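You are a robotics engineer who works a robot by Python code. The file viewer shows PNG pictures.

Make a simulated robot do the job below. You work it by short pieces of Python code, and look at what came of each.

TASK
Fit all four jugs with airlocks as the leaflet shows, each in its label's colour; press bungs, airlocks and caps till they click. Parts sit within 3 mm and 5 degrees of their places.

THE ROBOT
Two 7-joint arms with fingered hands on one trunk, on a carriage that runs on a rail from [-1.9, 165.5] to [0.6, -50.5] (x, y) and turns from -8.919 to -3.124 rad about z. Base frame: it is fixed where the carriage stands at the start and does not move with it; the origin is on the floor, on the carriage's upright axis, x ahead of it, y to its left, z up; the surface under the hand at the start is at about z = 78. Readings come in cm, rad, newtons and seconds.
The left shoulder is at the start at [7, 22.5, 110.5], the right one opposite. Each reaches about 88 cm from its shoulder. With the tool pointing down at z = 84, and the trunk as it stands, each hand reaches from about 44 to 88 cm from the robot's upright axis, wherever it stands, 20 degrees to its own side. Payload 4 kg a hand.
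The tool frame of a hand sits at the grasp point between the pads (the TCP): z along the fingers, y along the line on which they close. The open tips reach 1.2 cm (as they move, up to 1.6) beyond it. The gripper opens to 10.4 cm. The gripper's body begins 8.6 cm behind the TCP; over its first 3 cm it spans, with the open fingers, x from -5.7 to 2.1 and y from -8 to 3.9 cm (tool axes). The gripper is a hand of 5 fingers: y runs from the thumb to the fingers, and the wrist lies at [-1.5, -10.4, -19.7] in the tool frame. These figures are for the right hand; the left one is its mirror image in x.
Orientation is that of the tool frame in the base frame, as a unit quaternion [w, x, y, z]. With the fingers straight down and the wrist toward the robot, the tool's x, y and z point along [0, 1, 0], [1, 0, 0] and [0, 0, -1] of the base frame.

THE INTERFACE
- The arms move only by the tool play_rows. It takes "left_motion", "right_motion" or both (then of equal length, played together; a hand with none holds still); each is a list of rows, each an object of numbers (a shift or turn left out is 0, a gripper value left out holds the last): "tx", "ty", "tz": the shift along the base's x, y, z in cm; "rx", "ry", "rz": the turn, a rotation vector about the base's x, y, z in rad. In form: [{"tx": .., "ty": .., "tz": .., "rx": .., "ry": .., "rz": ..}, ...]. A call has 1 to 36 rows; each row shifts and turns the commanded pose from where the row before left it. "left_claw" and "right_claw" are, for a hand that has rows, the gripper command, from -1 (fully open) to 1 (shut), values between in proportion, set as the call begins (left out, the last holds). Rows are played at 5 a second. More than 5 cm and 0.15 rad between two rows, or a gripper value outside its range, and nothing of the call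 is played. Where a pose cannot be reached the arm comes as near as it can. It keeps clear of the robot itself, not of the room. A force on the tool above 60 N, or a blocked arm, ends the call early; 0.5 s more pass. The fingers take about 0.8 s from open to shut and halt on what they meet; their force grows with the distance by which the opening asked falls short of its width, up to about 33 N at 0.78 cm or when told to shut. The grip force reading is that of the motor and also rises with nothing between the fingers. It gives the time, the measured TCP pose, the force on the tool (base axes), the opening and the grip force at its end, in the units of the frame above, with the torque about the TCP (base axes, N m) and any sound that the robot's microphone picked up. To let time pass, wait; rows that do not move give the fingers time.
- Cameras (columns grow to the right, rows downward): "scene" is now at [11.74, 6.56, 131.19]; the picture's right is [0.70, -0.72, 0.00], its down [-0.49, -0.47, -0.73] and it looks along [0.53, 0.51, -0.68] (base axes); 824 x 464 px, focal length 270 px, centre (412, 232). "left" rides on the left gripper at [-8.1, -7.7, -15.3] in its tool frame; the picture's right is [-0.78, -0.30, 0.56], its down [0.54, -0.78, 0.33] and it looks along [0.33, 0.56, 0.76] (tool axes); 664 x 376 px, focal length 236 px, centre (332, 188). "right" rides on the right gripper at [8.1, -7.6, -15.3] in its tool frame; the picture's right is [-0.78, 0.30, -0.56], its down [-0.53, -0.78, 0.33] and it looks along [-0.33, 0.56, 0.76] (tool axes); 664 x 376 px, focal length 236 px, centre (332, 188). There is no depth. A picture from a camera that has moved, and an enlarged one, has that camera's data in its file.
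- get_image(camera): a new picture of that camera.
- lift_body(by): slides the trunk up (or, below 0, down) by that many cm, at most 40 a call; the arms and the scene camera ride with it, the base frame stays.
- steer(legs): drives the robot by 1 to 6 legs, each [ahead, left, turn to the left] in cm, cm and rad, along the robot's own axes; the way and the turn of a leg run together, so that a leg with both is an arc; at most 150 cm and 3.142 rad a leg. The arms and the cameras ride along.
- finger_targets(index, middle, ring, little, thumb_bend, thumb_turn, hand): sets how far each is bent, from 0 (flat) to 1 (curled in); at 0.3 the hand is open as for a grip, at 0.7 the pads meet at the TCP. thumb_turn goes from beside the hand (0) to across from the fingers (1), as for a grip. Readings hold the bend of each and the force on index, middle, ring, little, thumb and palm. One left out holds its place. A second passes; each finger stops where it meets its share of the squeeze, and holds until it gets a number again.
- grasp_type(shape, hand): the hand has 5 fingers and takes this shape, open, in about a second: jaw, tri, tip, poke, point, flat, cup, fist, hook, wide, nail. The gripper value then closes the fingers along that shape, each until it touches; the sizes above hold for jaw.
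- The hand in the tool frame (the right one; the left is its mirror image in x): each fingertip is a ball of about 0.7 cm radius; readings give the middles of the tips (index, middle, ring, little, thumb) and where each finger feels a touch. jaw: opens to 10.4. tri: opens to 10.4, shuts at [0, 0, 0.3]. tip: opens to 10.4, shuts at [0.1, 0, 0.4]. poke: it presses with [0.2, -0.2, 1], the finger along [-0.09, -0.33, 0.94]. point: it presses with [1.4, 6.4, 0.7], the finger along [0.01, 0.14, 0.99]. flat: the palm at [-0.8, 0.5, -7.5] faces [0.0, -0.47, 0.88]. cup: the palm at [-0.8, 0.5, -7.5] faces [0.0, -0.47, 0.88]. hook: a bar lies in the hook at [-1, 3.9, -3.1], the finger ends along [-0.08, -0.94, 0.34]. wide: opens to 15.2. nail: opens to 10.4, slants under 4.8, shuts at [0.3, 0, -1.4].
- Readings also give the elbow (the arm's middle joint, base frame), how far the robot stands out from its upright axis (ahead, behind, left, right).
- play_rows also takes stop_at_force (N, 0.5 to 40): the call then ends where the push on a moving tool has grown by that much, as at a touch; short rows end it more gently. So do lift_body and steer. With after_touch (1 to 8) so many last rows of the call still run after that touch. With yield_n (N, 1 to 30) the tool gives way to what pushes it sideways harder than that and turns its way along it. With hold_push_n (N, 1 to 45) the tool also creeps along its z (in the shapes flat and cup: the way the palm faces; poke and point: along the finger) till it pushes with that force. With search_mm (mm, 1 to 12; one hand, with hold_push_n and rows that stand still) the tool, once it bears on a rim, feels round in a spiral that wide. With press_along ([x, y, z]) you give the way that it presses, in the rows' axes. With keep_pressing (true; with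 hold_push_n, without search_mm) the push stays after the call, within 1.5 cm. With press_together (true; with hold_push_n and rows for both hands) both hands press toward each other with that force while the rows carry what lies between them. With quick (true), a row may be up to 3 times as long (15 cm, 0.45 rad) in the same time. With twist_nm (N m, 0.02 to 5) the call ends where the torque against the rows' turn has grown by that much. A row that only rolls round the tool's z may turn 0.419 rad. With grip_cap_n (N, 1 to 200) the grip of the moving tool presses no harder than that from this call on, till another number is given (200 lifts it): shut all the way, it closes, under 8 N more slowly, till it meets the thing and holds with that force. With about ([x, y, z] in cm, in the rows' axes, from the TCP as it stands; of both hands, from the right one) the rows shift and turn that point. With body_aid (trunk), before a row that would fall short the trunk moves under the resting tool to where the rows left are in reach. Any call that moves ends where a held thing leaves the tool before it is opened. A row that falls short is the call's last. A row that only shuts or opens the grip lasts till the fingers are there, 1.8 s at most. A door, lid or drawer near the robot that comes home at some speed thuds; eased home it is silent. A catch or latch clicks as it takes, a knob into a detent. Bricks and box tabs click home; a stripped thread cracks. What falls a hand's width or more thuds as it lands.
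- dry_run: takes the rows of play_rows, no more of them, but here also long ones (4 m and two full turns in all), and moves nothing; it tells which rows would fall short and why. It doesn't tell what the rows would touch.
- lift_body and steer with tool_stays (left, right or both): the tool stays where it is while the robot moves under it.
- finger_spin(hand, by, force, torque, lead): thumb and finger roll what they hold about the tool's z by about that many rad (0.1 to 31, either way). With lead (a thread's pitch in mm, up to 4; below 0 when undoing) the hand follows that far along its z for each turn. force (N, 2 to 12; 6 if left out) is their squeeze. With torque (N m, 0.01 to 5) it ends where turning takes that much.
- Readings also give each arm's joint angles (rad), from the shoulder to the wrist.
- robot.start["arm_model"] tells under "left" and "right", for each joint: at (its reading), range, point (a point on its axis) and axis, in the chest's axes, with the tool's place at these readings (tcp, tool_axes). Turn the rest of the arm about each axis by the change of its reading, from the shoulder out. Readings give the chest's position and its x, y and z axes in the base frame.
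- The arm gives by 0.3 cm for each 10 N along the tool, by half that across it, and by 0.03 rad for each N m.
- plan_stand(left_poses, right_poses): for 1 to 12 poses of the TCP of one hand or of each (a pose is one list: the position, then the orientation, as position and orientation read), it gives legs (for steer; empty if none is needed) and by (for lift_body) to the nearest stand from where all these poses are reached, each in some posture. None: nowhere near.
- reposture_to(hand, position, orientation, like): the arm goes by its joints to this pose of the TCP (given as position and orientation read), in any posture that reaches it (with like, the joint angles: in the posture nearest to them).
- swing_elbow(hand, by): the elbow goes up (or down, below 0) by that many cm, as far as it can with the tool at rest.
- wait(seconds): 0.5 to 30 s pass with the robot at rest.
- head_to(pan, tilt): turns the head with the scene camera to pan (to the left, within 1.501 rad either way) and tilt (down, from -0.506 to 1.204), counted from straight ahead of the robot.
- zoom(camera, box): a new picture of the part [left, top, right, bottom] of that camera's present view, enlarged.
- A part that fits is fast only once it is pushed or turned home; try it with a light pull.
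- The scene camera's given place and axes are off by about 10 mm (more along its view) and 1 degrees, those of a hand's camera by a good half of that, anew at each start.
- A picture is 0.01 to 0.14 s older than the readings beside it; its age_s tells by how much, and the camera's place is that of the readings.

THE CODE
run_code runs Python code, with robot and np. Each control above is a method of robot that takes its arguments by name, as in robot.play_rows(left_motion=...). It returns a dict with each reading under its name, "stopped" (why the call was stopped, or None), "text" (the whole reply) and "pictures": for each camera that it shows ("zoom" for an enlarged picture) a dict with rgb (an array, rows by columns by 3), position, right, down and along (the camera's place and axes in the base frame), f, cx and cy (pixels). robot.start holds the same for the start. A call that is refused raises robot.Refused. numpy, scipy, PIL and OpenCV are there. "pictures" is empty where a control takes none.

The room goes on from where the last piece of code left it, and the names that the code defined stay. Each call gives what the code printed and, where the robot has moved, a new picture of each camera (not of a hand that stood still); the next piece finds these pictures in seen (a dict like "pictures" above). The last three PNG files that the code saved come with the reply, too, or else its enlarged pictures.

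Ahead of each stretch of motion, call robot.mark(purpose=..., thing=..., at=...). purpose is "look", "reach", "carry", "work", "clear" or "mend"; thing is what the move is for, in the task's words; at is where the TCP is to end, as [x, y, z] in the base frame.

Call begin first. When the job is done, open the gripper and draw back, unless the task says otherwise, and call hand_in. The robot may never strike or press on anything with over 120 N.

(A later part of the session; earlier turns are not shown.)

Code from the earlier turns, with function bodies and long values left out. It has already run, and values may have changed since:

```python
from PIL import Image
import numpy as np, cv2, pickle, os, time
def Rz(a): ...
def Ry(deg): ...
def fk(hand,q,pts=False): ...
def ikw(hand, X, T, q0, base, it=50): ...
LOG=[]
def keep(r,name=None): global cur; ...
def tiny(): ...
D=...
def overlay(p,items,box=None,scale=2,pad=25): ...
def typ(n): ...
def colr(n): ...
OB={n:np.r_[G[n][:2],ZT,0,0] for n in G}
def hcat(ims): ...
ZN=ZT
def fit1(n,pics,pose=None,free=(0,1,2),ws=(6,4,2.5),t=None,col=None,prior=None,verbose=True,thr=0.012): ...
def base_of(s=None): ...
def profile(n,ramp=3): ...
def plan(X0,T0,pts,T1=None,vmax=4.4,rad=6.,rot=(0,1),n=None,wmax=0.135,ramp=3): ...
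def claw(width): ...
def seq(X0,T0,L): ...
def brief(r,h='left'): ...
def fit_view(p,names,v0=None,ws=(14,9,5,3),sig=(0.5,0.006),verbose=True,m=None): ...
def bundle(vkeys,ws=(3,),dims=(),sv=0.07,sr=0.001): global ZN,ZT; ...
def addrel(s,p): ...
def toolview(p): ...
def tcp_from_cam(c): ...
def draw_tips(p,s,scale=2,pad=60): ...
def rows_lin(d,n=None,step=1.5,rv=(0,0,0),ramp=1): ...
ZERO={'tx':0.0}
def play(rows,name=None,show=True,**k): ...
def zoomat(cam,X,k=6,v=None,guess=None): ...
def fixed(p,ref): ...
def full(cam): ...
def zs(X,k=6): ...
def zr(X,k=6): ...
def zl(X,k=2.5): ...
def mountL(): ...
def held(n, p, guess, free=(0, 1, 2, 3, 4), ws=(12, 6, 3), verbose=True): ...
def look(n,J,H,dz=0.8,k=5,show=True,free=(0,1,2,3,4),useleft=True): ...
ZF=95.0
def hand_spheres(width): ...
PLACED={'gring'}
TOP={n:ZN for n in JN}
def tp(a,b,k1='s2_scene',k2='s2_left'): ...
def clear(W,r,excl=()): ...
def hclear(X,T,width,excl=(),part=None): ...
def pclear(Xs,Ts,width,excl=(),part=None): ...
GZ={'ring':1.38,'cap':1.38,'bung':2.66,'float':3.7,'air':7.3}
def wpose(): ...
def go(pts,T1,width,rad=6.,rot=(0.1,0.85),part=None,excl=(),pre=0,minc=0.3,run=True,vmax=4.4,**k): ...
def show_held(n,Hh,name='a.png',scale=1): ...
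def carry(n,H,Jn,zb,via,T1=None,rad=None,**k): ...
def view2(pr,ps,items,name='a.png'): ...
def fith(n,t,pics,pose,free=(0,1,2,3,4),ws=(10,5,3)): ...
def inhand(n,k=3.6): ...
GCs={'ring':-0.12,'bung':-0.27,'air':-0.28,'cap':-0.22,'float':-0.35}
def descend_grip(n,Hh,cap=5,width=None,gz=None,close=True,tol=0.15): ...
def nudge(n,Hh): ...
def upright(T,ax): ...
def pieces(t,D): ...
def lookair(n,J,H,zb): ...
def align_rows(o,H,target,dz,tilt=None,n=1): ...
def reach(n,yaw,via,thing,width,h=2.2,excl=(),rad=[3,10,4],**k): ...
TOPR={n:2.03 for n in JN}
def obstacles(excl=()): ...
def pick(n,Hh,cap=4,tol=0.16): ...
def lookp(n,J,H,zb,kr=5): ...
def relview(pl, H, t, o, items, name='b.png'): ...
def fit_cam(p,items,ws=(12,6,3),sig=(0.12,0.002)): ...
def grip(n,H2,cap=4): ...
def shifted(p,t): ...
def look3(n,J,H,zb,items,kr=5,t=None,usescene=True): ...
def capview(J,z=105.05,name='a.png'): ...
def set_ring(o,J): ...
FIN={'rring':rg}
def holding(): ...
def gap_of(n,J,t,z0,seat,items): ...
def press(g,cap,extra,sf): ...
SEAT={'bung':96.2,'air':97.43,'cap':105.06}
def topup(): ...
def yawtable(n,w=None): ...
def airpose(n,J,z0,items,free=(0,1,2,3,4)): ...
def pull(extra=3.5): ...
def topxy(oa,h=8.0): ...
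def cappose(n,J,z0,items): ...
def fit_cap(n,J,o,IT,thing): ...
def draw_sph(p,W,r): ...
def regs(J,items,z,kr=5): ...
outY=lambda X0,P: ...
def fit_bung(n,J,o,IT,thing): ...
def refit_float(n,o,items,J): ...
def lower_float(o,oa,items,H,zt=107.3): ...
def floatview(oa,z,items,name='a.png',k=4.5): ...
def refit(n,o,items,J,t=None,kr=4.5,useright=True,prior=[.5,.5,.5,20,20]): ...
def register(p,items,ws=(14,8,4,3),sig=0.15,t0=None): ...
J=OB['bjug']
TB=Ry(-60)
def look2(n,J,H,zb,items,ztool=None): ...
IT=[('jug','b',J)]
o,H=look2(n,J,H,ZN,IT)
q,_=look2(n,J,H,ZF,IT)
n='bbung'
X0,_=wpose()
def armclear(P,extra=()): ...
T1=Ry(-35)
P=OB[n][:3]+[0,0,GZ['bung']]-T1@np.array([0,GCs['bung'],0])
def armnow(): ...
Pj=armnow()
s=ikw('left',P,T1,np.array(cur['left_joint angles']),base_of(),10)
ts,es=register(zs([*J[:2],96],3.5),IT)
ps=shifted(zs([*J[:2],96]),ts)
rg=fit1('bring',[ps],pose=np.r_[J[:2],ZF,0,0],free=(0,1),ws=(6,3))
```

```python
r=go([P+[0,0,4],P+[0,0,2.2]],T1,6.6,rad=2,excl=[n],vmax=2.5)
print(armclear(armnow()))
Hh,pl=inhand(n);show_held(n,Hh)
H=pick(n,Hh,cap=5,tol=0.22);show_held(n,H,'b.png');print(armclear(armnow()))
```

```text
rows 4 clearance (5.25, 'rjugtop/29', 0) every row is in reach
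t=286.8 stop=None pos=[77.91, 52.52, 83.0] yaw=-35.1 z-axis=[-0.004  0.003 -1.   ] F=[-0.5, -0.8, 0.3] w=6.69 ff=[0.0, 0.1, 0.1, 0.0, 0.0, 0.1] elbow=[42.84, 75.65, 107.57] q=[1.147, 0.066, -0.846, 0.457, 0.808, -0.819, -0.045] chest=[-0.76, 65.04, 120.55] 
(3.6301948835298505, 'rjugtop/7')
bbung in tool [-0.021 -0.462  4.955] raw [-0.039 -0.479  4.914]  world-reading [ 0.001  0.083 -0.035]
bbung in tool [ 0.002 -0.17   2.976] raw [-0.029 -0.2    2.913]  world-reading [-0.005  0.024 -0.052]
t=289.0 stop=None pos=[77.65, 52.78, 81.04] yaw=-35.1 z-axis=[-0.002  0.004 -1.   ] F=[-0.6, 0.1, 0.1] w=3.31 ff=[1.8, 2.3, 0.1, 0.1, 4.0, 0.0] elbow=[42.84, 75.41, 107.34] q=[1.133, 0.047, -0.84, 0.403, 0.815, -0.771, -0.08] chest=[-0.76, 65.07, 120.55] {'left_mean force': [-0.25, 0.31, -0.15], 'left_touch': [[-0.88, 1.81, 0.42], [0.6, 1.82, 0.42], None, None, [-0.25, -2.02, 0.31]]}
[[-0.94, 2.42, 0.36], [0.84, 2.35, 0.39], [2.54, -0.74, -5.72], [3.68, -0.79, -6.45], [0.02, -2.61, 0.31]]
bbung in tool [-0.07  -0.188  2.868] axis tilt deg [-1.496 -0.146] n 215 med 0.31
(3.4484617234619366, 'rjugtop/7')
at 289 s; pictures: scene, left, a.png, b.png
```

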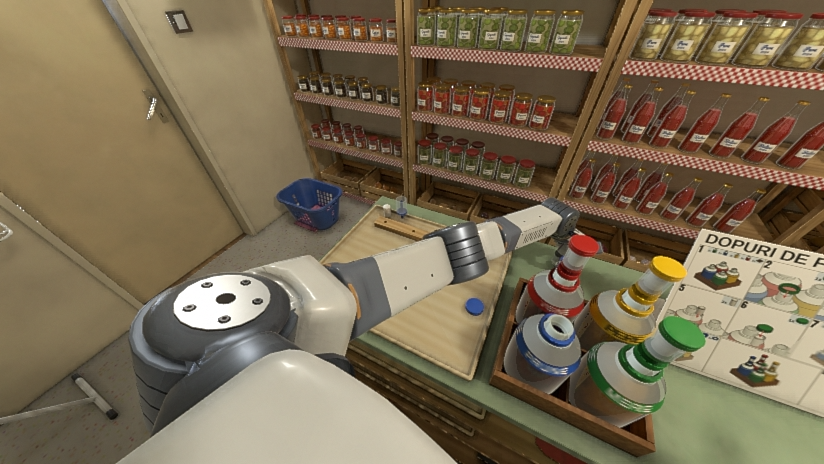

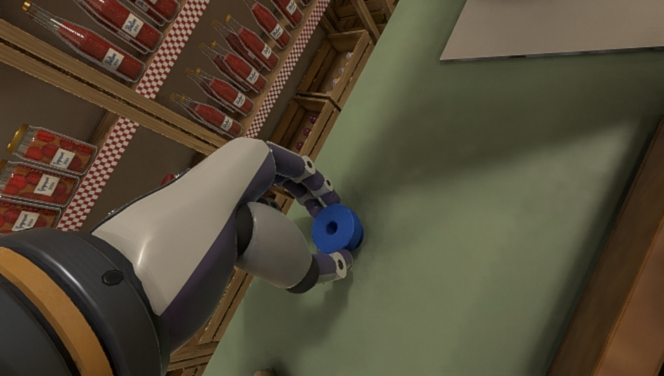

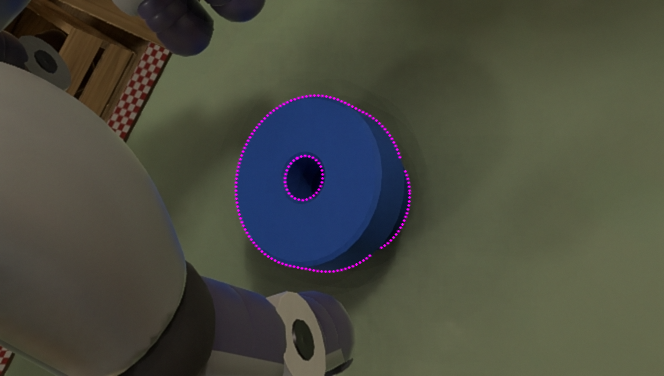

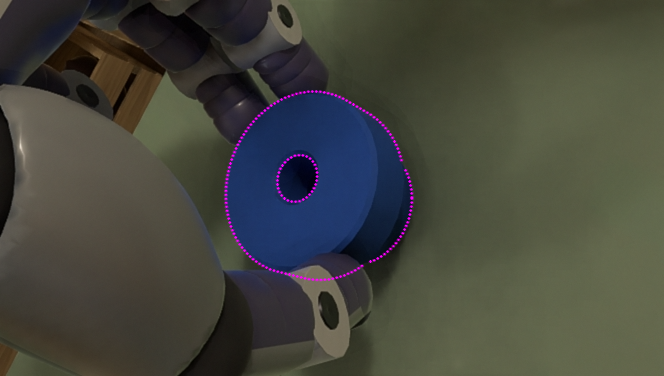

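```python
TB=Ry(-45);H['pos']+=np.array([0.04,0.04,0.08])
robot.mark(purpose="carry",thing="blue bung",at=[43.7,55.4,99.0])
r=carry(n,H,'bjug',ZN+0.8,lambda X0,t:[[*X0[:2],86],[73,70,98],[47,70,104],[t[0],t[1]+1,103.8]],T1=TB,rad=[3,9,7,2.5],excl=[n])
IT=[('jug','b',J),('ring','b',rg)]
o,H=look2(n,J,H,ZN,IT)
```

```text
rows 18 clearance (0.8, 'bjugtop/31', 17) every row is in reach
t=293.0 stop=None pos=[43.83, 55.42, 101.6] yaw=-44.7 z-axis=[ 0.004 -0.005 -1.   ] F=[0.0, -0.1, -0.5] w=3.23 ff=[2.3, 2.6, 0.0, 0.0, 4.8, 0.0] elbow=[42.42, 91.26, 105.27] q=[1.011, 0.513, -0.946, 2.248, 0.799, -1.716, 0.846] chest=[-0.73, 65.14, 120.48] {'left_touch': [[-0.72, 1.81, 0.44], [0.61, 1.66, 0.36], None, None, [-0.13, -2.07, 0.23]]}
reg scene [ 0.094 -0.013 -0.07 ] 0.48
bbung in tool [-0.139 -0.204  2.9  ] axis tilt deg [ 0.351 -0.236] n 153 med 0.32
left cam corr [-0.084  0.027 -0.171] [-0.037 -0.06  -0.004] med 0.5 403
bbung [43.527 55.567 98.607] tilt [-0.896 -0.59 ] n [152, 146] med 0.45
two cams [0.01  0.061 0.755] left only [-0.04   0.062  0.818] [-0.642 -0.278] left+arm z [-0.028  0.062  0.799]
at 293 s; pictures: scene, left, a.png
```

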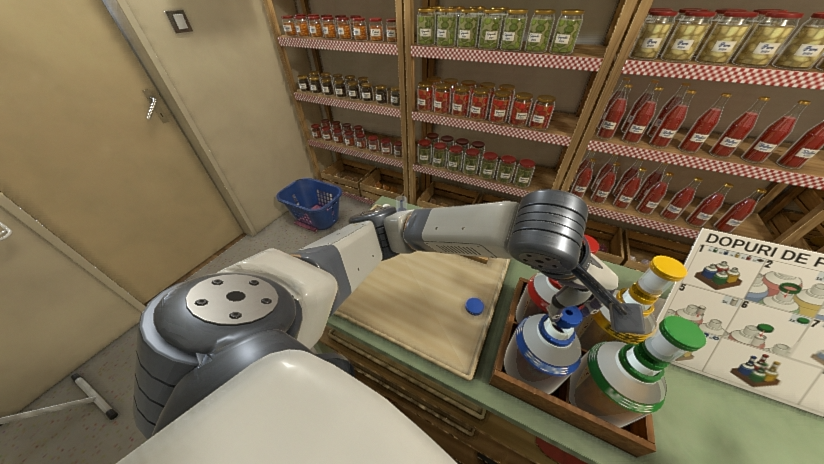

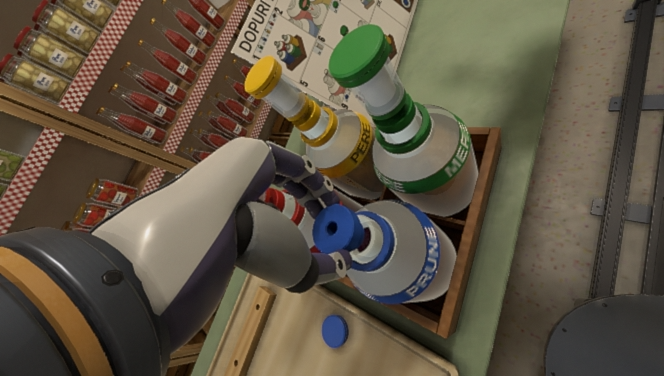

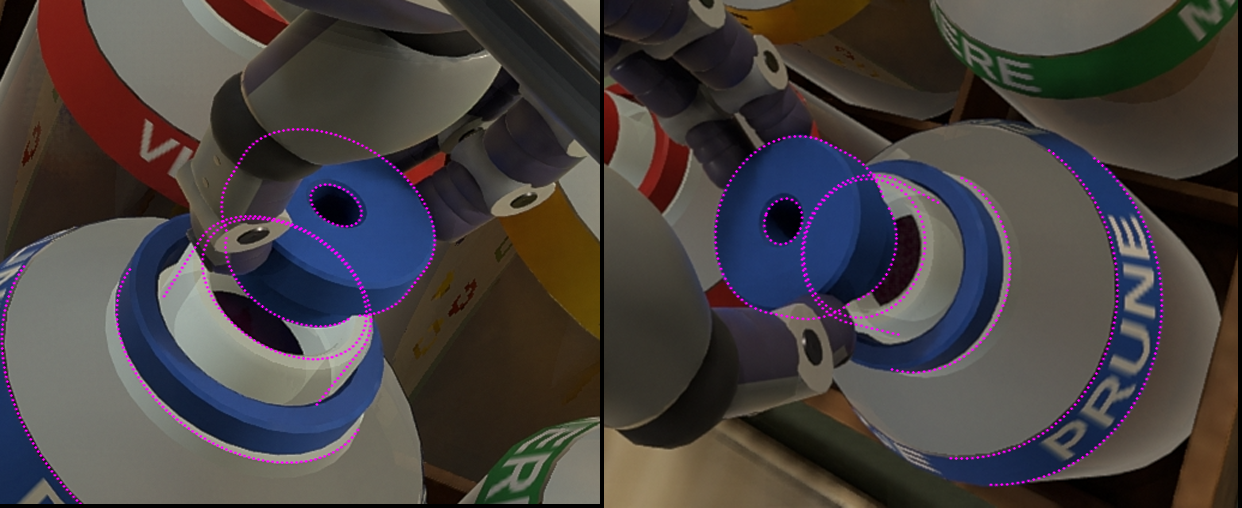

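```python
import inspect
print(o, J, cur['left_position'] if 'left_position' in cur else list(cur.keys()))
o2,H2=look2(n,J,H,ZN,IT)
print(o2[:3]-np.r_[J[:2],ZN], np.degrees(o2[3:]))
```

```text
[43.505 55.567 98.634 -0.013 -0.008] [43.517 55.506 97.852  0.     0.   ] [43.83, 55.42, 101.6]
reg scene [ 0.091 -0.012 -0.059] 0.49
bbung in tool [-0.145 -0.205  2.896] axis tilt deg [ 0.549 -0.279] n 152 med 0.36
left cam corr [-0.078  0.02  -0.187] [-0.025 -0.055 -0.005] med 0.48 399
bbung [43.544 55.555 98.582] tilt [-1.05  -0.436] n [152, 145] med 0.47
two cams [0.026 0.049 0.73 ] left only [-0.041  0.054  0.804] [-0.801 -0.162] left+arm z [-0.068  0.054  0.847]
[-0.014  0.052  0.778] [-0.925 -0.299]
at 293 s; pictures: a.png
```

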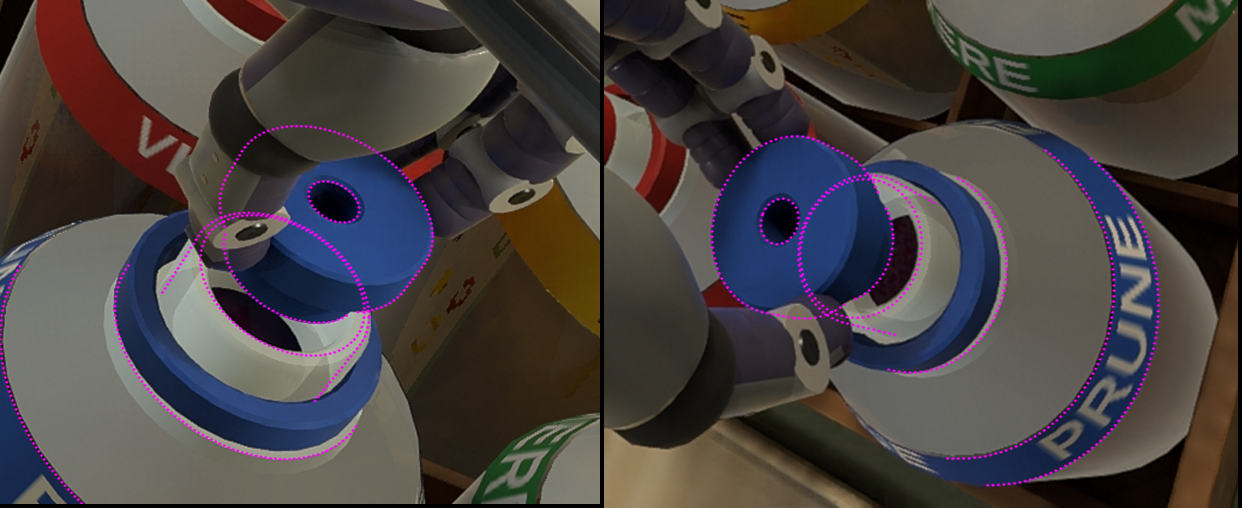

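```python
o=o2;H=H2
robot.mark(purpose="work",thing="blue bung",at=[43.8,55.4,99.0])
g0=o[2]-ZN
rows=align_rows(o,H,J[:2]+[-0.06,0],-(g0-0.25),tilt=o[3:]*0.6)+rows_lin([0,0,-0.75],3,ramp=0)
r=play(rows,stop_at_force=4)
print(r['stopped'])
o,H=look2(n,J,H,SEAT['bung'],IT)
print(o[:3]-np.r_[J[:2],SEAT['bung']],np.degrees(o[3:]))
```

```text
t=294.3 stop=None pos=[43.78, 55.38, 100.42] yaw=-44.8 z-axis=[-0.     0.006 -1.   ] F=[0.1, 0.5, 3.3] w=3.22 ff=[2.6, 3.2, 0.0, 0.0, 5.3, 0.0] elbow=[42.11, 91.53, 104.74] q=[0.991, 0.513, -0.965, 2.241, 0.775, -1.703, 0.843] chest=[-0.74, 65.15, 120.49] {'left_touch': [[-0.81, 1.84, 0.41], [0.69, 1.72, 0.43], None, None, [-0.13, -2.16, 0.34]]}
None
reg scene [ 0.102 -0.001 -0.055] 0.48
bbung in tool [-0.149 -0.154  2.899] axis tilt deg [ 2.535 -0.187] n 154 med 0.3
left cam corr [-0.01   0.093 -0.148] [ 0.008 -0.073  0.007] med 0.45 406
bbung [43.447 55.471 97.404] tilt [-1.867  1.847] n [154, 142] med 0.37
two cams [-0.07  -0.035  1.204] left only [-0.071 -0.026  1.207] [-1.48   1.622] left+arm z [-0.145 -0.028  1.325]
[-0.089 -0.031  1.235] [-1.673  1.734]
at 294 s; pictures: scene, left, a.png
```

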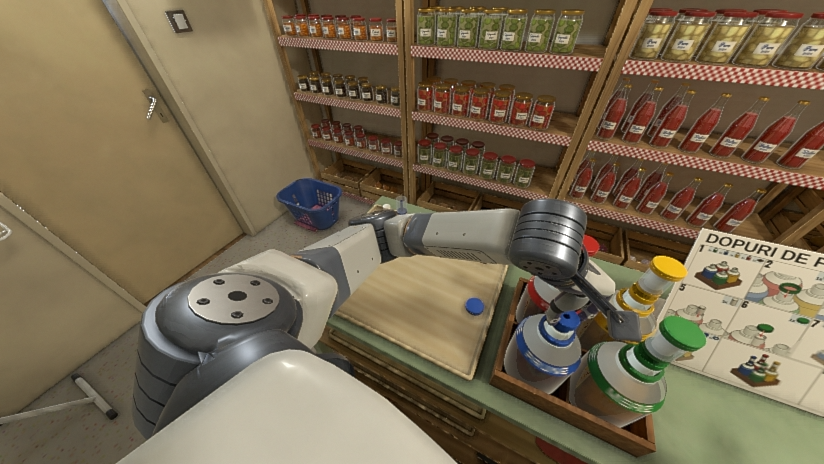

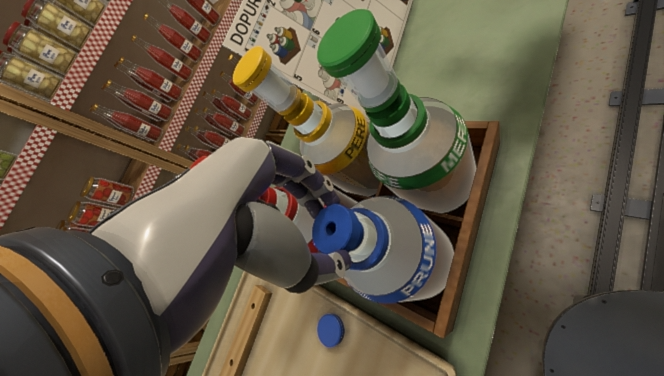

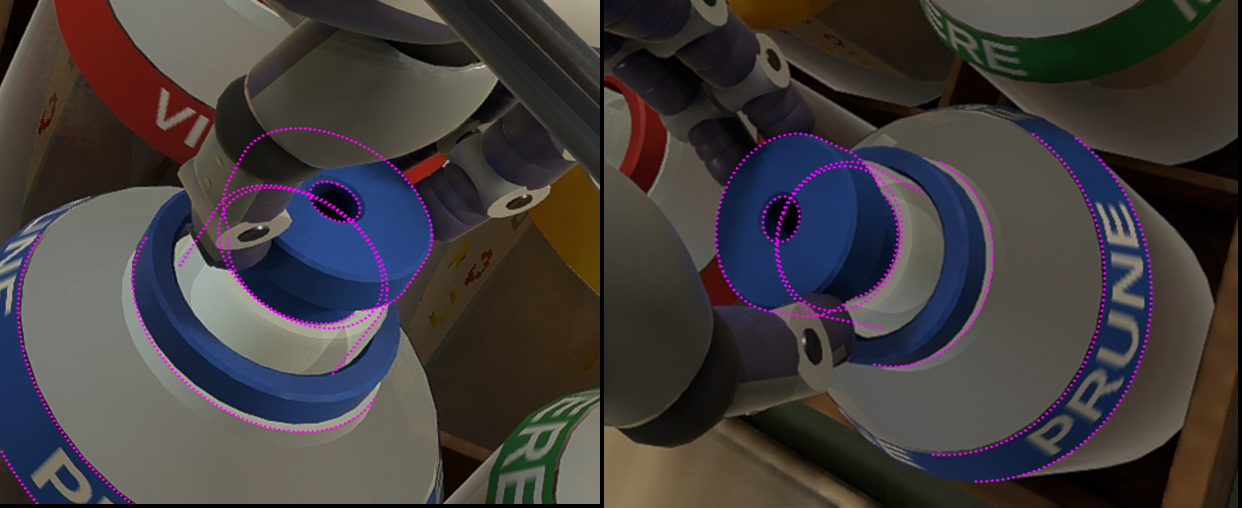

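```python
print(cur['text'])
print(D)
tiny()
```

```text
clock: 294.3
left_position: [43.78, 55.38, 100.42]
left_orientation: [-0.003, 0.923, 0.384, 0.001]
left_wrist_force: [0.1, 0.5, 3.3]
left_moment: [-0.01, 0.0, 0.0]
left_width: 3.22
left_finger_force: 5.3
left_shape: tri
left_bend: [0.58, 0.58, 1.0, 1.0, 0.57, 1.0]
left_finger forces: [2.6, 3.2, 0.0, 0.0, 5.3, 0.0]
left_fingertips: [[-0.88, 2.27, 0.38], [0.78, 2.18, 0.41], [2.51, -0.62, -6.41], [3.69, -0.62, -6.91], [0.16, -2.66, 0.27]]
left_touch: [[-0.81, 1.84, 0.41], [0.69, 1.72, 0.43], -, -, [-0.13, -2.16, 0.34]]
left_joint angles: [0.991, 0.513, -0.965, 2.241, 0.775, -1.703, 0.843]
left_elbow: [42.11, 91.53, 104.74]
right_position: [37.23, 24.13, 102.82]
right_orientation: [-0.695, 0.711, -0.103, -0.025]
right_wrist_force: [0.1, 0.1, 0.6]
right_moment: [0.0, -0.05, -0.01]
right_width: 10.37
right_finger_force: 0.0
right_shape: jaw
right_bend: [0.3, 0.3, 0.3, 0.3, 0.3, 0.97]
right_finger forces: [0.0, 0.0, 0.1, 0.0, 0.0, 0.1]
right_fingertips: [[0.61, 5.83, 0.32], [-1.11, 5.93, 0.42], [-2.79, 5.9, 0.06], [-4.32, 5.72, -1.91], [0.06, -5.93, 0.2]]
right_joint angles: [1.292, 1.18, -1.375, 1.45, -0.766, 1.578, -1.442]
right_elbow: [3.93, 7.98, 116.57]
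left joints allow a turn about the tool's z of: [3.84, -1.92]
trunk travel left (down, up): [-70.0, 24.0]
robot x, y, heading: [-0.64, 64.88, -0.3]
stands out: [57.5, 49.8, 120.3, 134.8]
chest position: [-0.74, 65.15, 120.49]
chest axes: [[0.9546, -0.2978, 0.0001], [0.2978, 0.9546, -0.0001], [0.0, 0.0001, 1.0]]
head pan, tilt: [0.771, 0.747]
{'ringR': np.float64(2.879285299347241), 'ringr': np.float64(2.211031149705196), 'ringH': np.float64(1.2830581075874588), 'ringc': 0.08, 'bungR': np.float64(2.032092106073018), 'bungH': np.float64(2.860945935254214), 'bungh': np.float64(1.191143742754539), 'plugR': np.float64(1.4981316283557156), 'holer': np.float64(0.5213009384756156), 'bungc': 0.1, 'capR': 2.29, 'capH': 1.4, 'capR2': 2.22, 'capc': 0.2, 'flR': np.float64(1.301670551340547), 'flH': np.float64(4.1033920403599895), 'flc': 0.08, 'stemR': np.float64(0.3864314336022424), 'stemH': np.float64(1.641199692227782), 'coneH': np.float64(2.8937580703352888), 'baseR': np.float64(1.9050248901554543), 'baseH': np.float64(3.3202723725477887), 'cupR': np.float64(1.8998723453041877), 'cupH': np.float64(8.399952275647523), 'tubeR': np.float64(0.4215811823705122), 'tubeH': np.float64(7.771112034871995), 'tubeR2': 0.28, 'neckR': np.float64(1.9509715692856422), 'neckr': np.float64(1.799924063341771), 'flangeR': np.float64(2.903942978153601), 'flangeZ': np.float64(-2.9481097265703027), 'labR1': np.float64(5.059496830225824), 'labZ1': np.float64(-5.364725846122104), 'labR2': np.float64(5.786841309215556), 'labZ2': np.float64(-7.371162966670269)}
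at 294 s; pictures: t.png
```

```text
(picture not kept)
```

```python
for c in LOG:
    p=c.get('left_position')
    if p is None: continue
    if 98<p[2]<102.2 and 2.8<c['left_width']<3.7:
        print(c['clock'],p,c['left_wrist_force'],c.get('left_mean force'),c['left_width'],c['left_finger forces'][:5],c.get('heard'),c['stopped'])
print({k:np.round(v[:3],2) for k,v in OB.items() if 'jug' in k})
tiny()
```

```text
37.1 [43.8, 42.34, 101.46] [-0.1, -0.1, -0.5] None 3.3 [2.8, 1.8, 0.0, 0.0, 4.5] None None
38.7 [43.91, 42.65, 99.82] [-0.3, -0.6, -0.1] None 3.31 [3.3, 2.2, 0.1, 0.0, 4.9] None stopped in row 5 (left hand): the force on the tool changed by as much as was asked; the commanded pose now lies on the row's line, as far along as the tool got
40.4 [43.98, 42.87, 99.36] [0.6, -0.4, 9.4] [-0.58, -0.33, 9.5] 3.2 [8.4, 7.1, 0.1, 0.1, 14.4] None None
42.0 [43.86, 42.7, 98.67] [-0.1, 0.0, 15.5] [-0.46, -1.04, 15.82] 3.17 [10.1, 8.6, 0.0, 0.0, 18.9] snap None
43.4 [43.86, 42.69, 98.75] [-0.4, -3.0, 1.5] [-0.34, -2.29, 0.75] 3.06 [10.1, 7.5, 0.1, 0.1, 16.5] None None
44.1 [43.88, 42.65, 98.8] [-2.7, 0.0, -3.7] [-2.33, -0.57, -4.28] 3.0 [9.8, 6.9, 0.0, 0.1, 17.2] None None
121.8 [56.5, 55.53, 101.26] [-0.4, 0.4, -0.2] None 3.41 [2.1, 1.7, 0.1, 0.1, 3.6] None None
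123.6 [56.29, 55.41, 99.96] [-0.2, 2.7, 1.3] None 3.3 [2.1, 2.0, 0.0, 0.1, 5.6] None stopped in row 4 (left hand): the force on the tool changed by as much as was asked; the commanded pose now lies on the row's line, as far along as the tool got
126.3 [56.46, 55.46, 98.6] [-0.4, 3.5, 17.6] [-0.06, 3.55, 17.21] 3.15 [8.0, 12.8, 0.1, 0.0, 19.3] None None
127.3 [56.49, 55.49, 98.61] [2.3, 0.8, 22.5] [1.67, 1.54, 21.51] 3.15 [8.1, 17.3, 0.1, 0.0, 18.3] None None
128.1 [56.27, 55.48, 98.85] [1.7, -0.2, 2.5] None 2.99 [9.4, 11.0, 0.0, 0.1, 16.3] None None
131.0 [56.14, 55.53, 99.33] [0.7, 0.4, 1.1] [0.14, 0.2, 0.24] 3.25 [6.3, 4.7, 0.1, 0.0, 11.1] None None
132.5 [56.3, 55.43, 98.84] [-2.3, 0.9, 14.9] [-0.61, 0.89, 15.07] 3.15 [10.4, 8.3, 0.0, 0.0, 19.3] snap None
133.8 [56.26, 55.47, 99.11] [-0.8, -1.1, -0.3] [-1.03, -1.44, -0.06] 3.06 [9.8, 7.2, 0.1, 0.0, 15.5] None None
134.4 [56.31, 55.45, 99.16] [-1.5, -1.1, -3.4] [-1.31, -1.31, -4.06] 3.02 [8.8, 6.6, 0.1, 0.1, 15.7] None None
207.7 [56.56, 42.83, 101.11] [0.0, 0.0, 0.4] None 3.22 [2.8, 1.6, 0.1, 0.0, 4.3] None None
208.9 [56.49, 42.93, 100.32] [-0.6, 0.6, 1.5] None 3.23 [2.8, 1.8, 0.1, 0.0, 4.6] None None
209.6 [56.46, 42.94, 100.28] [0.7, -0.2, 0.9] [-0.37, 0.21, 0.58] 3.05 [9.9, 9.0, 0.0, 0.1, 18.2] None None
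211.9 [56.43, 42.86, 98.85] [0.7, 1.7, 18.0] [0.99, 2.15, 17.18] 2.96 [10.8, 11.5, 0.0, 0.1, 21.6] snap None
293.0 [43.83, 55.42, 101.6] [0.0, -0.1, -0.5] None 3.23 [2.3, 2.6, 0.0, 0.0, 4.8] None None
294.3 [43.78, 55.38, 100.42] [0.1, 0.5, 3.3] None 3.22 [2.6, 3.2, 0.0, 0.0, 5.3] None None
{'gjug': array([43.7 , 42.87, 97.85]), 'rjug': array([56.12, 55.64, 97.85]), 'yjug': array([56.27, 43.05, 97.85]), 'bjug': array([43.52, 55.51, 97.85])}
at 294 s; pictures: t.png
```

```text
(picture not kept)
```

```python
r=play(rows_lin([-0.04,0,-0.03],1),left_claw=1,grip_cap_n=20,show=False)
m=8
r=play(rows_lin([-0.05,0,-2.35],m,ramp=0)+[ZERO,ZERO],stop_at_force=22)
print(r.get('heard'))
o,H=look2(n,J,H,SEAT['bung'],IT)
print(o[:3]-np.r_[J[:2],SEAT['bung']],np.degrees(o[3:]))
```

```text
t=297.2 stop=None pos=[43.78, 55.26, 98.9] yaw=-44.7 z-axis=[ 0.01  -0.004 -1.   ] F=[1.6, 2.3, 19.4] w=2.93 ff=[10.8, 12.5, 0.0, 0.0, 22.0, 0.0] elbow=[41.39, 92.1, 104.1] q=[0.96, 0.532, -1.0, 2.244, 0.726, -1.655, 0.848] chest=[-0.82, 65.07, 120.54] {'left_mean force': [1.89, 1.52, 20.49], 'left_touch': [[-0.87, 1.85, 0.43], [0.65, 1.71, 0.41], None, None, [-0.12, -2.0, 0.36]], 'heard': 'snap'}
snap
reg scene [0.076 0.073 0.089] 0.44
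bbung in tool [ 0.063 -0.074  2.797] axis tilt deg [-1.778 -0.735] n 127 med 0.59
left cam corr [-0.057  0.061 -0.16 ] [ 0.001 -0.026  0.002] med 0.47 415
bbung [43.544 55.512 96.141] tilt [ 0.22  -1.831] n [125, 100] med 0.47
two cams [ 0.026  0.006 -0.059] left only [ 0.123  0.018 -0.156] [ 0.589 -2.395] left+arm z [ 0.152  0.018 -0.201]
[ 0.082  0.012 -0.119] [ 0.405 -2.113]
at 297 s; pictures: scene, left, a.png
```

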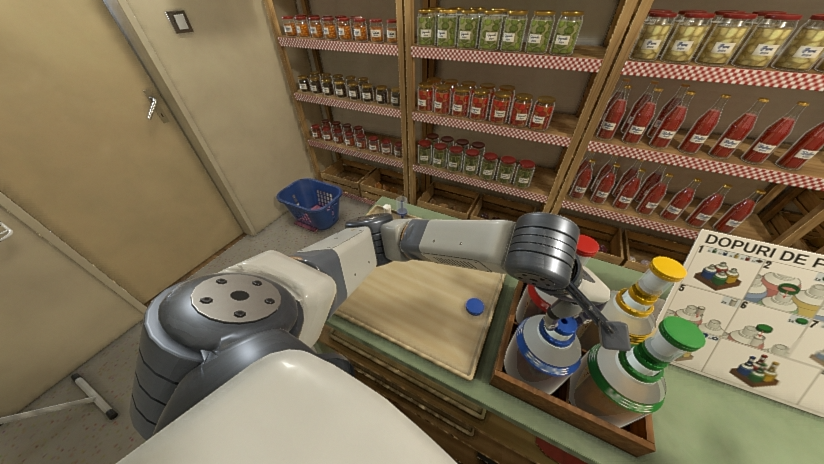

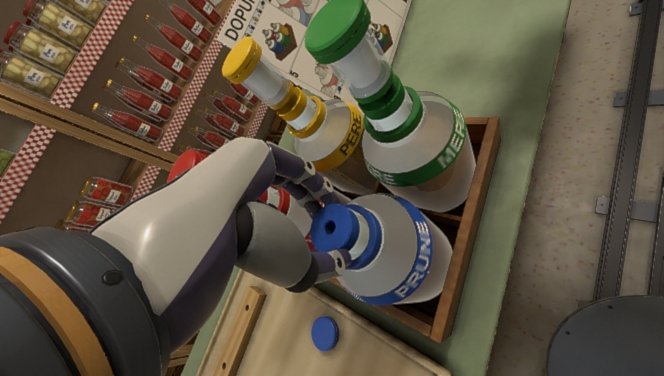

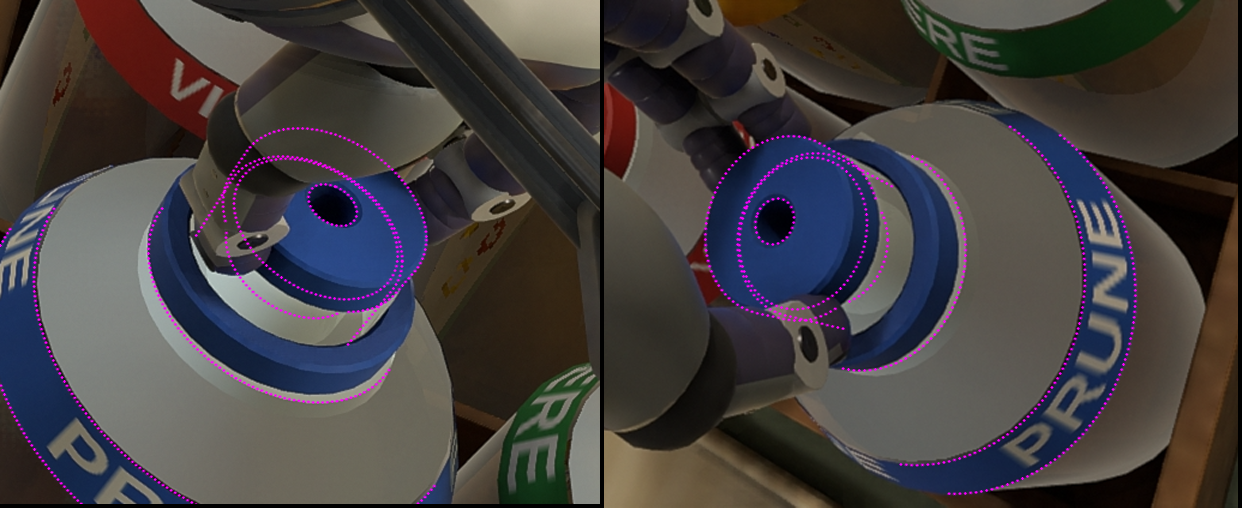

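```python
r=pull();ok=topup();print(ok,cur['left_mean force'],cur['left_position'])
o,H=look2(n,J,H,SEAT['bung'],IT)
print(o[:3]-np.r_[J[:2],SEAT['bung']],np.degrees(o[3:]))
yawtable('bair')
print(OB['bair'],OB['f3'],OB['bcap'],PLACED)
```

```text
t=298.4 stop=None pos=[43.75, 55.42, 99.24] yaw=-44.8 z-axis=[-0.001  0.008 -1.   ] F=[-0.1, -1.0, -10.7] w=2.77 ff=[9.5, 9.0, 0.0, 0.0, 17.2, 0.0] elbow=[42.04, 91.81, 104.72] q=[0.974, 0.525, -0.991, 2.243, 0.75, -1.676, 0.846] chest=[-0.69, 64.97, 120.54] {'left_mean force': [0.89, 0.4, -8.71], 'left_touch': [[-0.85, 1.78, 0.37], [0.68, 1.67, 0.43], None, None, [-0.14, -2.0, 0.24]]}
True [0.89, 0.4, -8.71] [43.75, 55.42, 99.24]
reg scene [0.186 0.011 0.082] 0.44
bbung in tool [ 0.012 -0.166  3.   ] axis tilt deg [-2.04   0.475] n 122 med 0.45
left cam corr [ 0.048  0.077 -0.149] [ 0.004 -0.069  0.004] med 0.44 406
bbung [43.519 55.571 96.173] tilt [ 1.622 -1.062] n [124, 100] med 0.44
two cams [ 0.002  0.065 -0.027] left only [ 0.003  0.093 -0.037] [ 2.314 -1.067] left+arm z [-0.172  0.088  0.243]
[-0.041  0.078  0.038] [ 1.968 -1.065]
bair [(-105, 1.3, 'f3/12'), (-90, 1.0, 'f3/12'), (-75, 0.9, 'f3/12'), (-60, 1.2, 'f3/12'), (-45, 1.8, 'f3/12'), (-30, 2.6, 'rack/12'), (-15, 2.5, 'rack/12'), (0, 2.5, 'rack/12'), (15, 2.5, 'rack/12'), (30, 2.6, 'rack/12'), (45, 2.0, 'f3/6'), (60, 1.4, 'f3/6')]
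[ 76.122 105.909  78.559   0.      0.   ] [ 75.188 111.612  78.559   0.      0.   ] [52.367 71.076 78.559  0.     0.   ] {'gcap', 'rring', 'rair', 'gair', 'bbung', 'yair', 'rcap', 'f2', 'gbung', 'f4', 'rbung', 'yring', 'ycap', 'bring', 'gring', 'ybung', 'f1'}
at 298 s; pictures: scene, a.png
```

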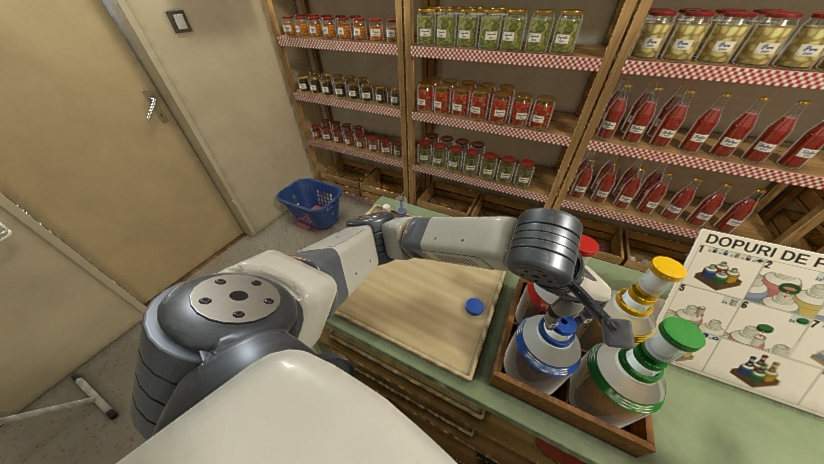

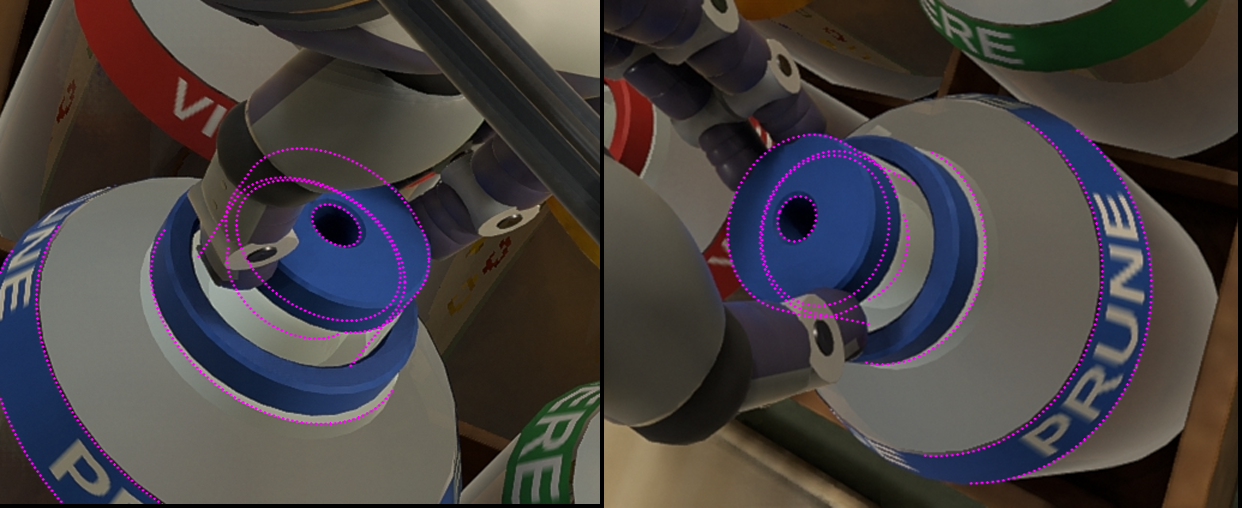

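```python
robot.mark(purpose="clear",thing="blue bung",at=[43.75,55.42,99.24])
r=play([ZERO],left_claw=claw(5.3))
TOP['bjug']=99.1;TOPR['bjug']=2.03
ob=np.r_[J[:2],SEAT['bung'],0,0];FIN['bbung']=ob
n='bair'
for yaw in (-10,-20):
    t='air';T1=Ry(yaw);Pg=OB[n][:3]+[0,0,GZ[t]]-T1@np.array([0,GCs[t],0]);X0,_=wpose()
    via=lambda X0,P:[X0+[0,0,4.5],np.r_[49,68,106.5],P+[0,0,13]]
    go(via(X0,Pg)+[Pg+[0,0,4.4]],T1,5.3,rad=[2.5,10,5],run=False)
    rows,Xs,Ts=plan(X0,wpose()[1],via(X0,Pg)+[Pg+[0,0,4.4],Pg],T1,rad=[2.5,10,5,1],rot=(0.1,0.85),vmax=4.4)
    print(robot.dry_run(left_motion=rows)['text'][:300])
```

```text
t=301.2 stop=None pos=[43.63, 55.24, 99.24] yaw=-44.8 z-axis=[ 0.001  0.007 -1.   ] F=[-0.2, -0.3, 0.1] w=5.33 ff=[0.1, 0.1, 0.0, 0.0, 0.1, 0.1] elbow=[41.92, 91.54, 104.31] q=[0.969, 0.527, -0.993, 2.243, 0.744, -1.67, 0.846] chest=[-0.69, 65.1, 120.61] {'left_mean force': [-0.09, 0.11, -0.31]}
rows 19 clearance (0.39, 'bjugtop/12', 0) every row is in reach
every row is in reach
left fingertips at the last pose, as now bent (base frame): [[79.5, 104.4, 84.5], [79.9, 106.2, 84.5], [76.0, 108.5, 90.5], [76.3, 109.7, 91.1], [72.9, 106.5, 84.6]]
rows 19 clearance (0.39, 'bjugtop/12', 0) every row is in reach
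every row is in reach
left fingertips at the last pose, as now bent (base frame): [[79.2, 103.9, 84.5], [79.9, 105.6, 84.5], [76.5, 108.5, 90.5], [76.9, 109.6, 91.1], [73.1, 107.1, 84.6]]
at 301 s; pictures: scene, left
```

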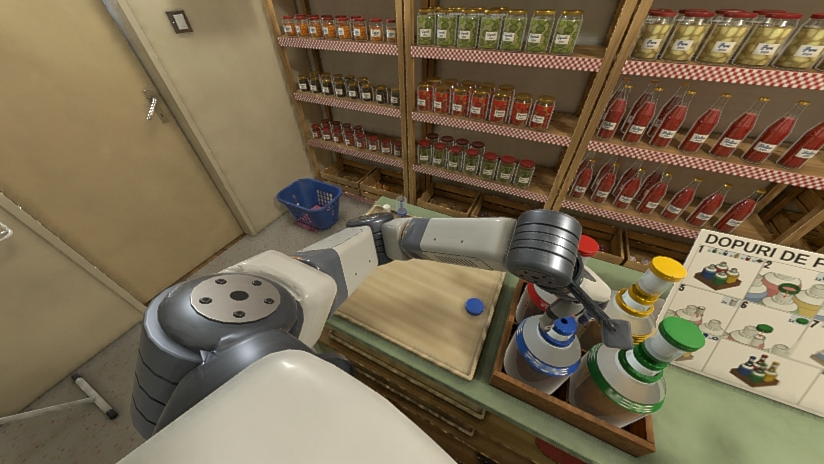

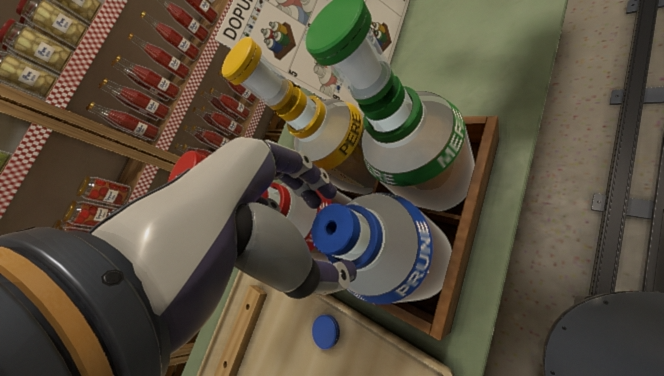

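```python
ts,es=register(zs(np.r_[J[:2],ZN-1],3.5),IT);ps=shifted(zs(np.r_[J[:2],ZN],6),ts)
pl=zl(np.r_[J[:2],ZN-2],2.6);pc=fit_cam(pl,IT)
obh=fit1('bbung',[pc,ps],pose=np.r_[J[:2],SEAT['bung'],0,0],free=(0,1,2),ws=(6,4,2.5),t='bung')
print(obh[:3]-np.r_[J[:2],SEAT['bung']])
yaw=-15;T1=Ry(yaw);Pg=OB[n][:3]+[0,0,GZ['air']]-T1@np.array([0,GCs['air'],0]);X0,T0=wpose()
via=lambda X0,P:[X0+[0,0,4.5],np.r_[47,69,107],P+[0,0,13]]
rows,Xs,Ts=plan(X0,T0,via(X0,Pg)+[Pg+[0,0,4.4]],T1,rad=[2.5,10,5],rot=(0.15,0.85),vmax=4.4)
for X,T in zip(Xs,Ts): print(np.round(X,1),hclear(X,T,5.3))
print(robot.dry_run(left_motion=rows)['text'][:100])
tiny()
```

```text
left cam corr [-0.096  0.12   0.011] [ 0.022 -0.06   0.013] med 0.42 401
bbung [43.495 55.475 96.181] tilt [0. 0.] n [142, 98] med 0.56
[-0.022 -0.031 -0.019]
[43.5 55.3 99.2] (0.3856084301643541, 'bjugtop/12')
[ 43.5  55.3 100.4] (0.7186633725328739, 'bjugtop/12')
[ 43.6  55.6 102.8] (2.653568078122488, 'bjugtop/0')
[ 44.3  58.5 104.5] (4.107900970152741, 'bjugtop/0')
[ 45.3  62.4 105.4] (4.698308482550026, 'rjugtop/9')
[ 46.7  66.3 106. ] (6.309877845050597, 'rjugtop/3')
[ 48.6  70.1 106.1] (8.374105382654873, 'rjugtop/3')
[ 50.8  73.6 105.7] (11.133402124051267, 'rjugtop/3')
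[ 53.3  76.9 105. ] (14.329313144991518, 'rjugtop/3')
[ 55.8  80.1 104.2] (17.891939861514984, 'rjugtop/3')
[ 58.4  83.3 103.3] (21.73371015688656, 'rjugtop/3')
[ 61.   86.5 102.5] (20.63906865138645, 'rack/6')
[ 63.5  89.8 101.7] (19.590940858439836, 'rack/6')
[ 66.1  93.  100.9] (17.887527011756408, 'bair/6')
[ 68.6  96.2 100. ] (14.613490842282907, 'bair/6')
[71.2 99.4 99.2] (11.948000053531436, 'bair/6')
[ 73.7 102.6  98.4] (10.216240101936869, 'bair/6')
[ 75.8 105.2  96. ] (7.8338015617618915, 'bair/6')
[ 76.3 105.9  92.5] (4.472647422993409, 'bair/12')
[ 76.3 105.9  90.2] (2.2219470928190974, 'bair/12')
[ 76.3 105.9  89. ] (1.2139085008382475, 'bair/12')
every row is in reach
left fingertips at the last pose, as now bent (base frame): [[79.4, 104.1, 88.
at 301 s; pictures: scene, t.png
```

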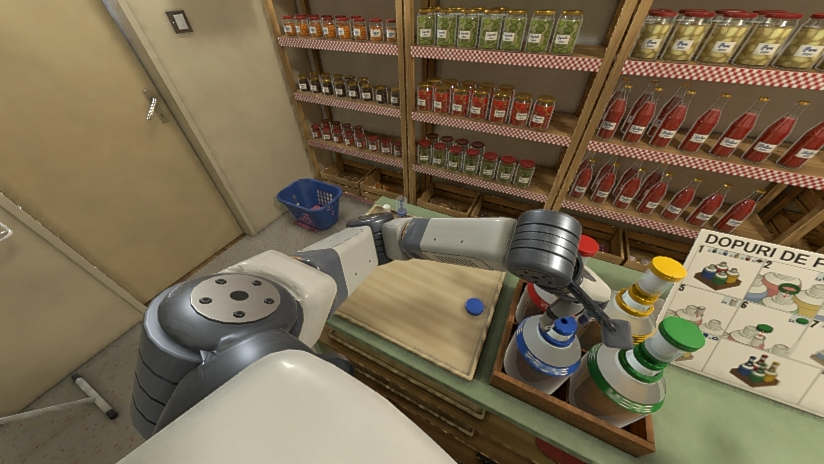

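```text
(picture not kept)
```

```python
ob=np.r_[obh[:2]*0.6+J[:2]*0.4,SEAT['bung'],0,0];FIN['bbung']=ob
Hh=reach('bair',-15,via,"blue airlock",5.3,h=4.4,rad=[2.5,10,5],rot=(0.15,0.85))
```

```text
rows 20 clearance (0.39, 'bjugtop/12', 0) every row is in reach
t=305.6 stop=None pos=[76.5, 105.92, 89.26] yaw=-15.1 z-axis=[-0.006 -0.002 -1.   ] F=[-0.4, -0.1, 0.9] w=5.34 ff=[0.0, 0.0, 0.0, 0.0, 0.1, 0.1] elbow=[35.05, 107.48, 108.33] q=[0.787, 1.021, -0.49, 0.915, 1.253, -1.009, -0.349] chest=[-0.78, 64.98, 120.3] 
bair in tool [-0.024 -0.169 10.751] raw [-0.001 -0.147 10.81 ]  world-reading [-0.144 -0.01   0.049]
at 306 s; pictures: scene, left, 951_zoom.png
```

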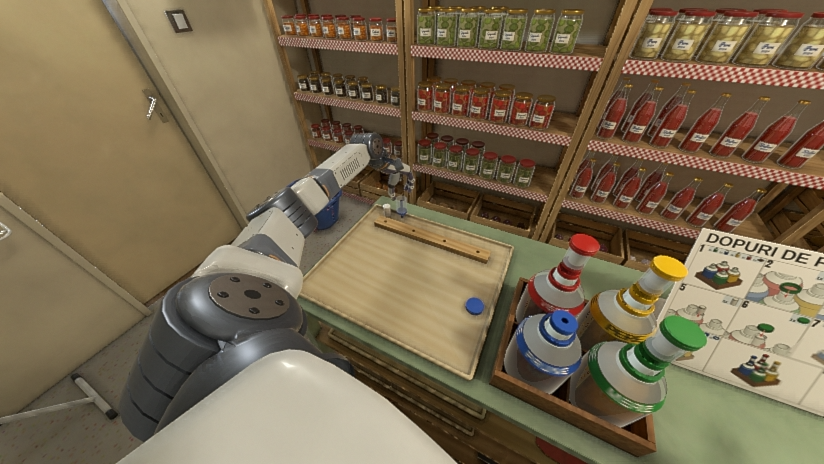

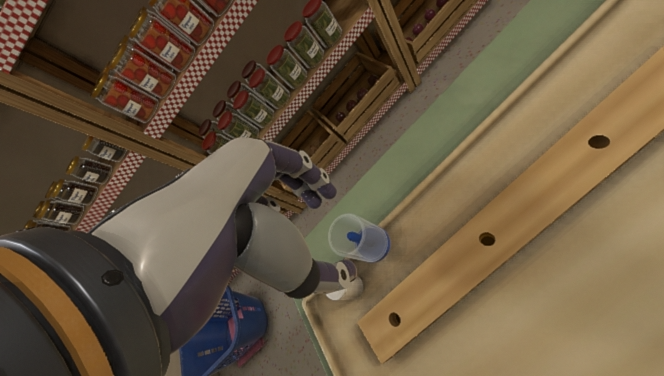

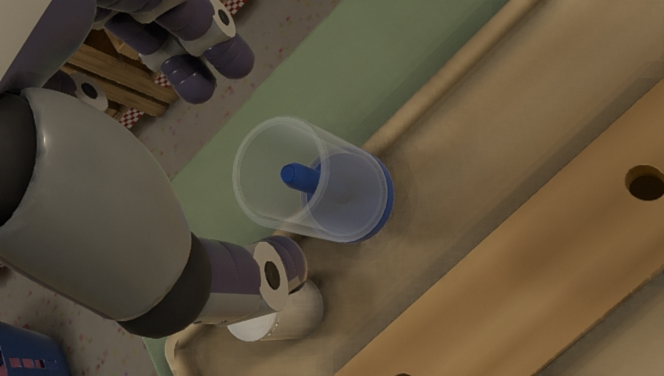

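```python
show_held('bair',Hh,scale=1.5)
print({k:np.round(v[:3],2) for k,v in OB.items() if 'air' in k})
p=zs(OB['bair'][:3]+[0,0,3],6);Image.fromarray(p['rgb']).save('b.png')
```

```text
{'gair': array([63.55, 77.61, 78.56]), 'rair': array([61.95, 68.61, 78.56]), 'yair': array([66.54, 96.22, 78.56]), 'bair': array([ 76.12, 105.91,  78.56])}
at 306 s; pictures: a.png, b.png
```

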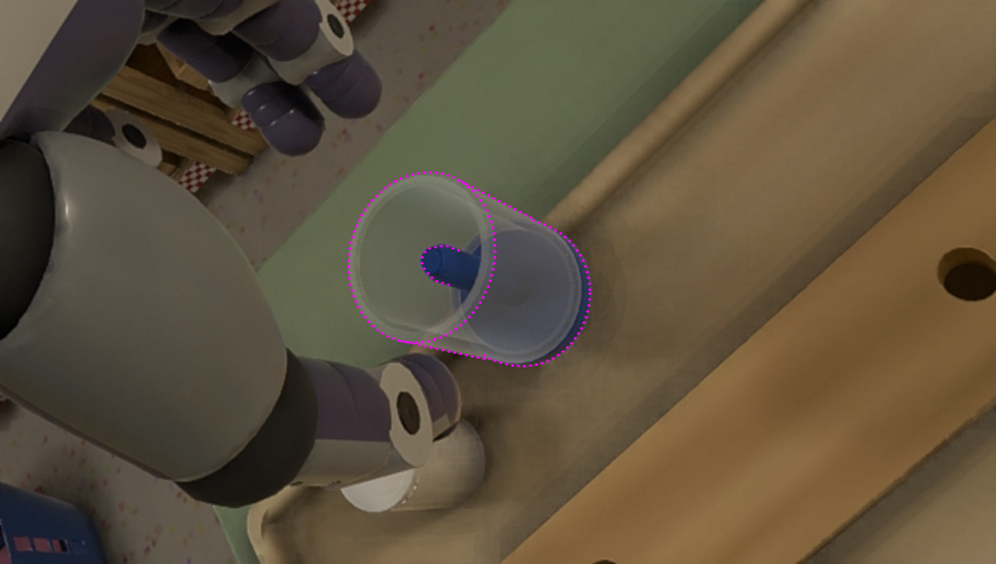

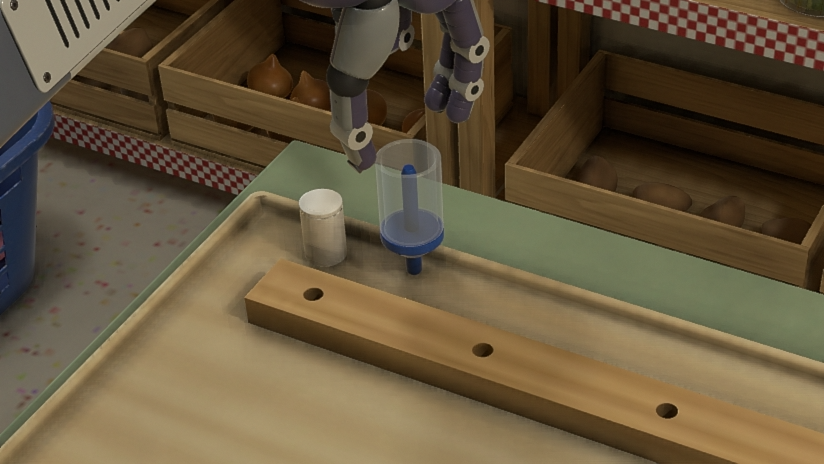

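```python
H=pick('bair',Hh,cap=4,tol=0.15)
show_held('bair',H,scale=1.5)
```

```text
bair in tool [ 0.012 -0.223  6.016] raw [ 0.027 -0.209  6.045]  world-reading [-0.119  0.074  0.024]
t=308.1 stop=None pos=[76.49, 105.78, 84.58] yaw=-15.1 z-axis=[-0.006 -0.002 -1.   ] F=[0.0, 0.6, -0.6] w=3.04 ff=[1.5, 0.8, 0.0, 0.1, 2.4, 0.0] elbow=[35.1, 106.21, 106.73] q=[0.745, 0.965, -0.48, 0.833, 1.262, -0.927, -0.415] chest=[-0.79, 64.97, 120.29] {'left_mean force': [0.11, 0.31, 0.0], 'left_touch': [[-0.75, 1.36, 0.47], [0.54, 1.38, 0.4], None, None, [0.02, -2.19, 0.24]]}
[[-0.92, 1.98, 0.37], [0.89, 1.96, 0.31], [2.54, -0.73, -5.52], [3.71, -0.76, -6.24], [0.01, -2.83, 0.34]]
bair in tool [-0.095 -0.395  6.422] axis tilt deg [3.419 2.786] n 220 med 0.43
at 308 s; pictures: scene, left, a.png
```

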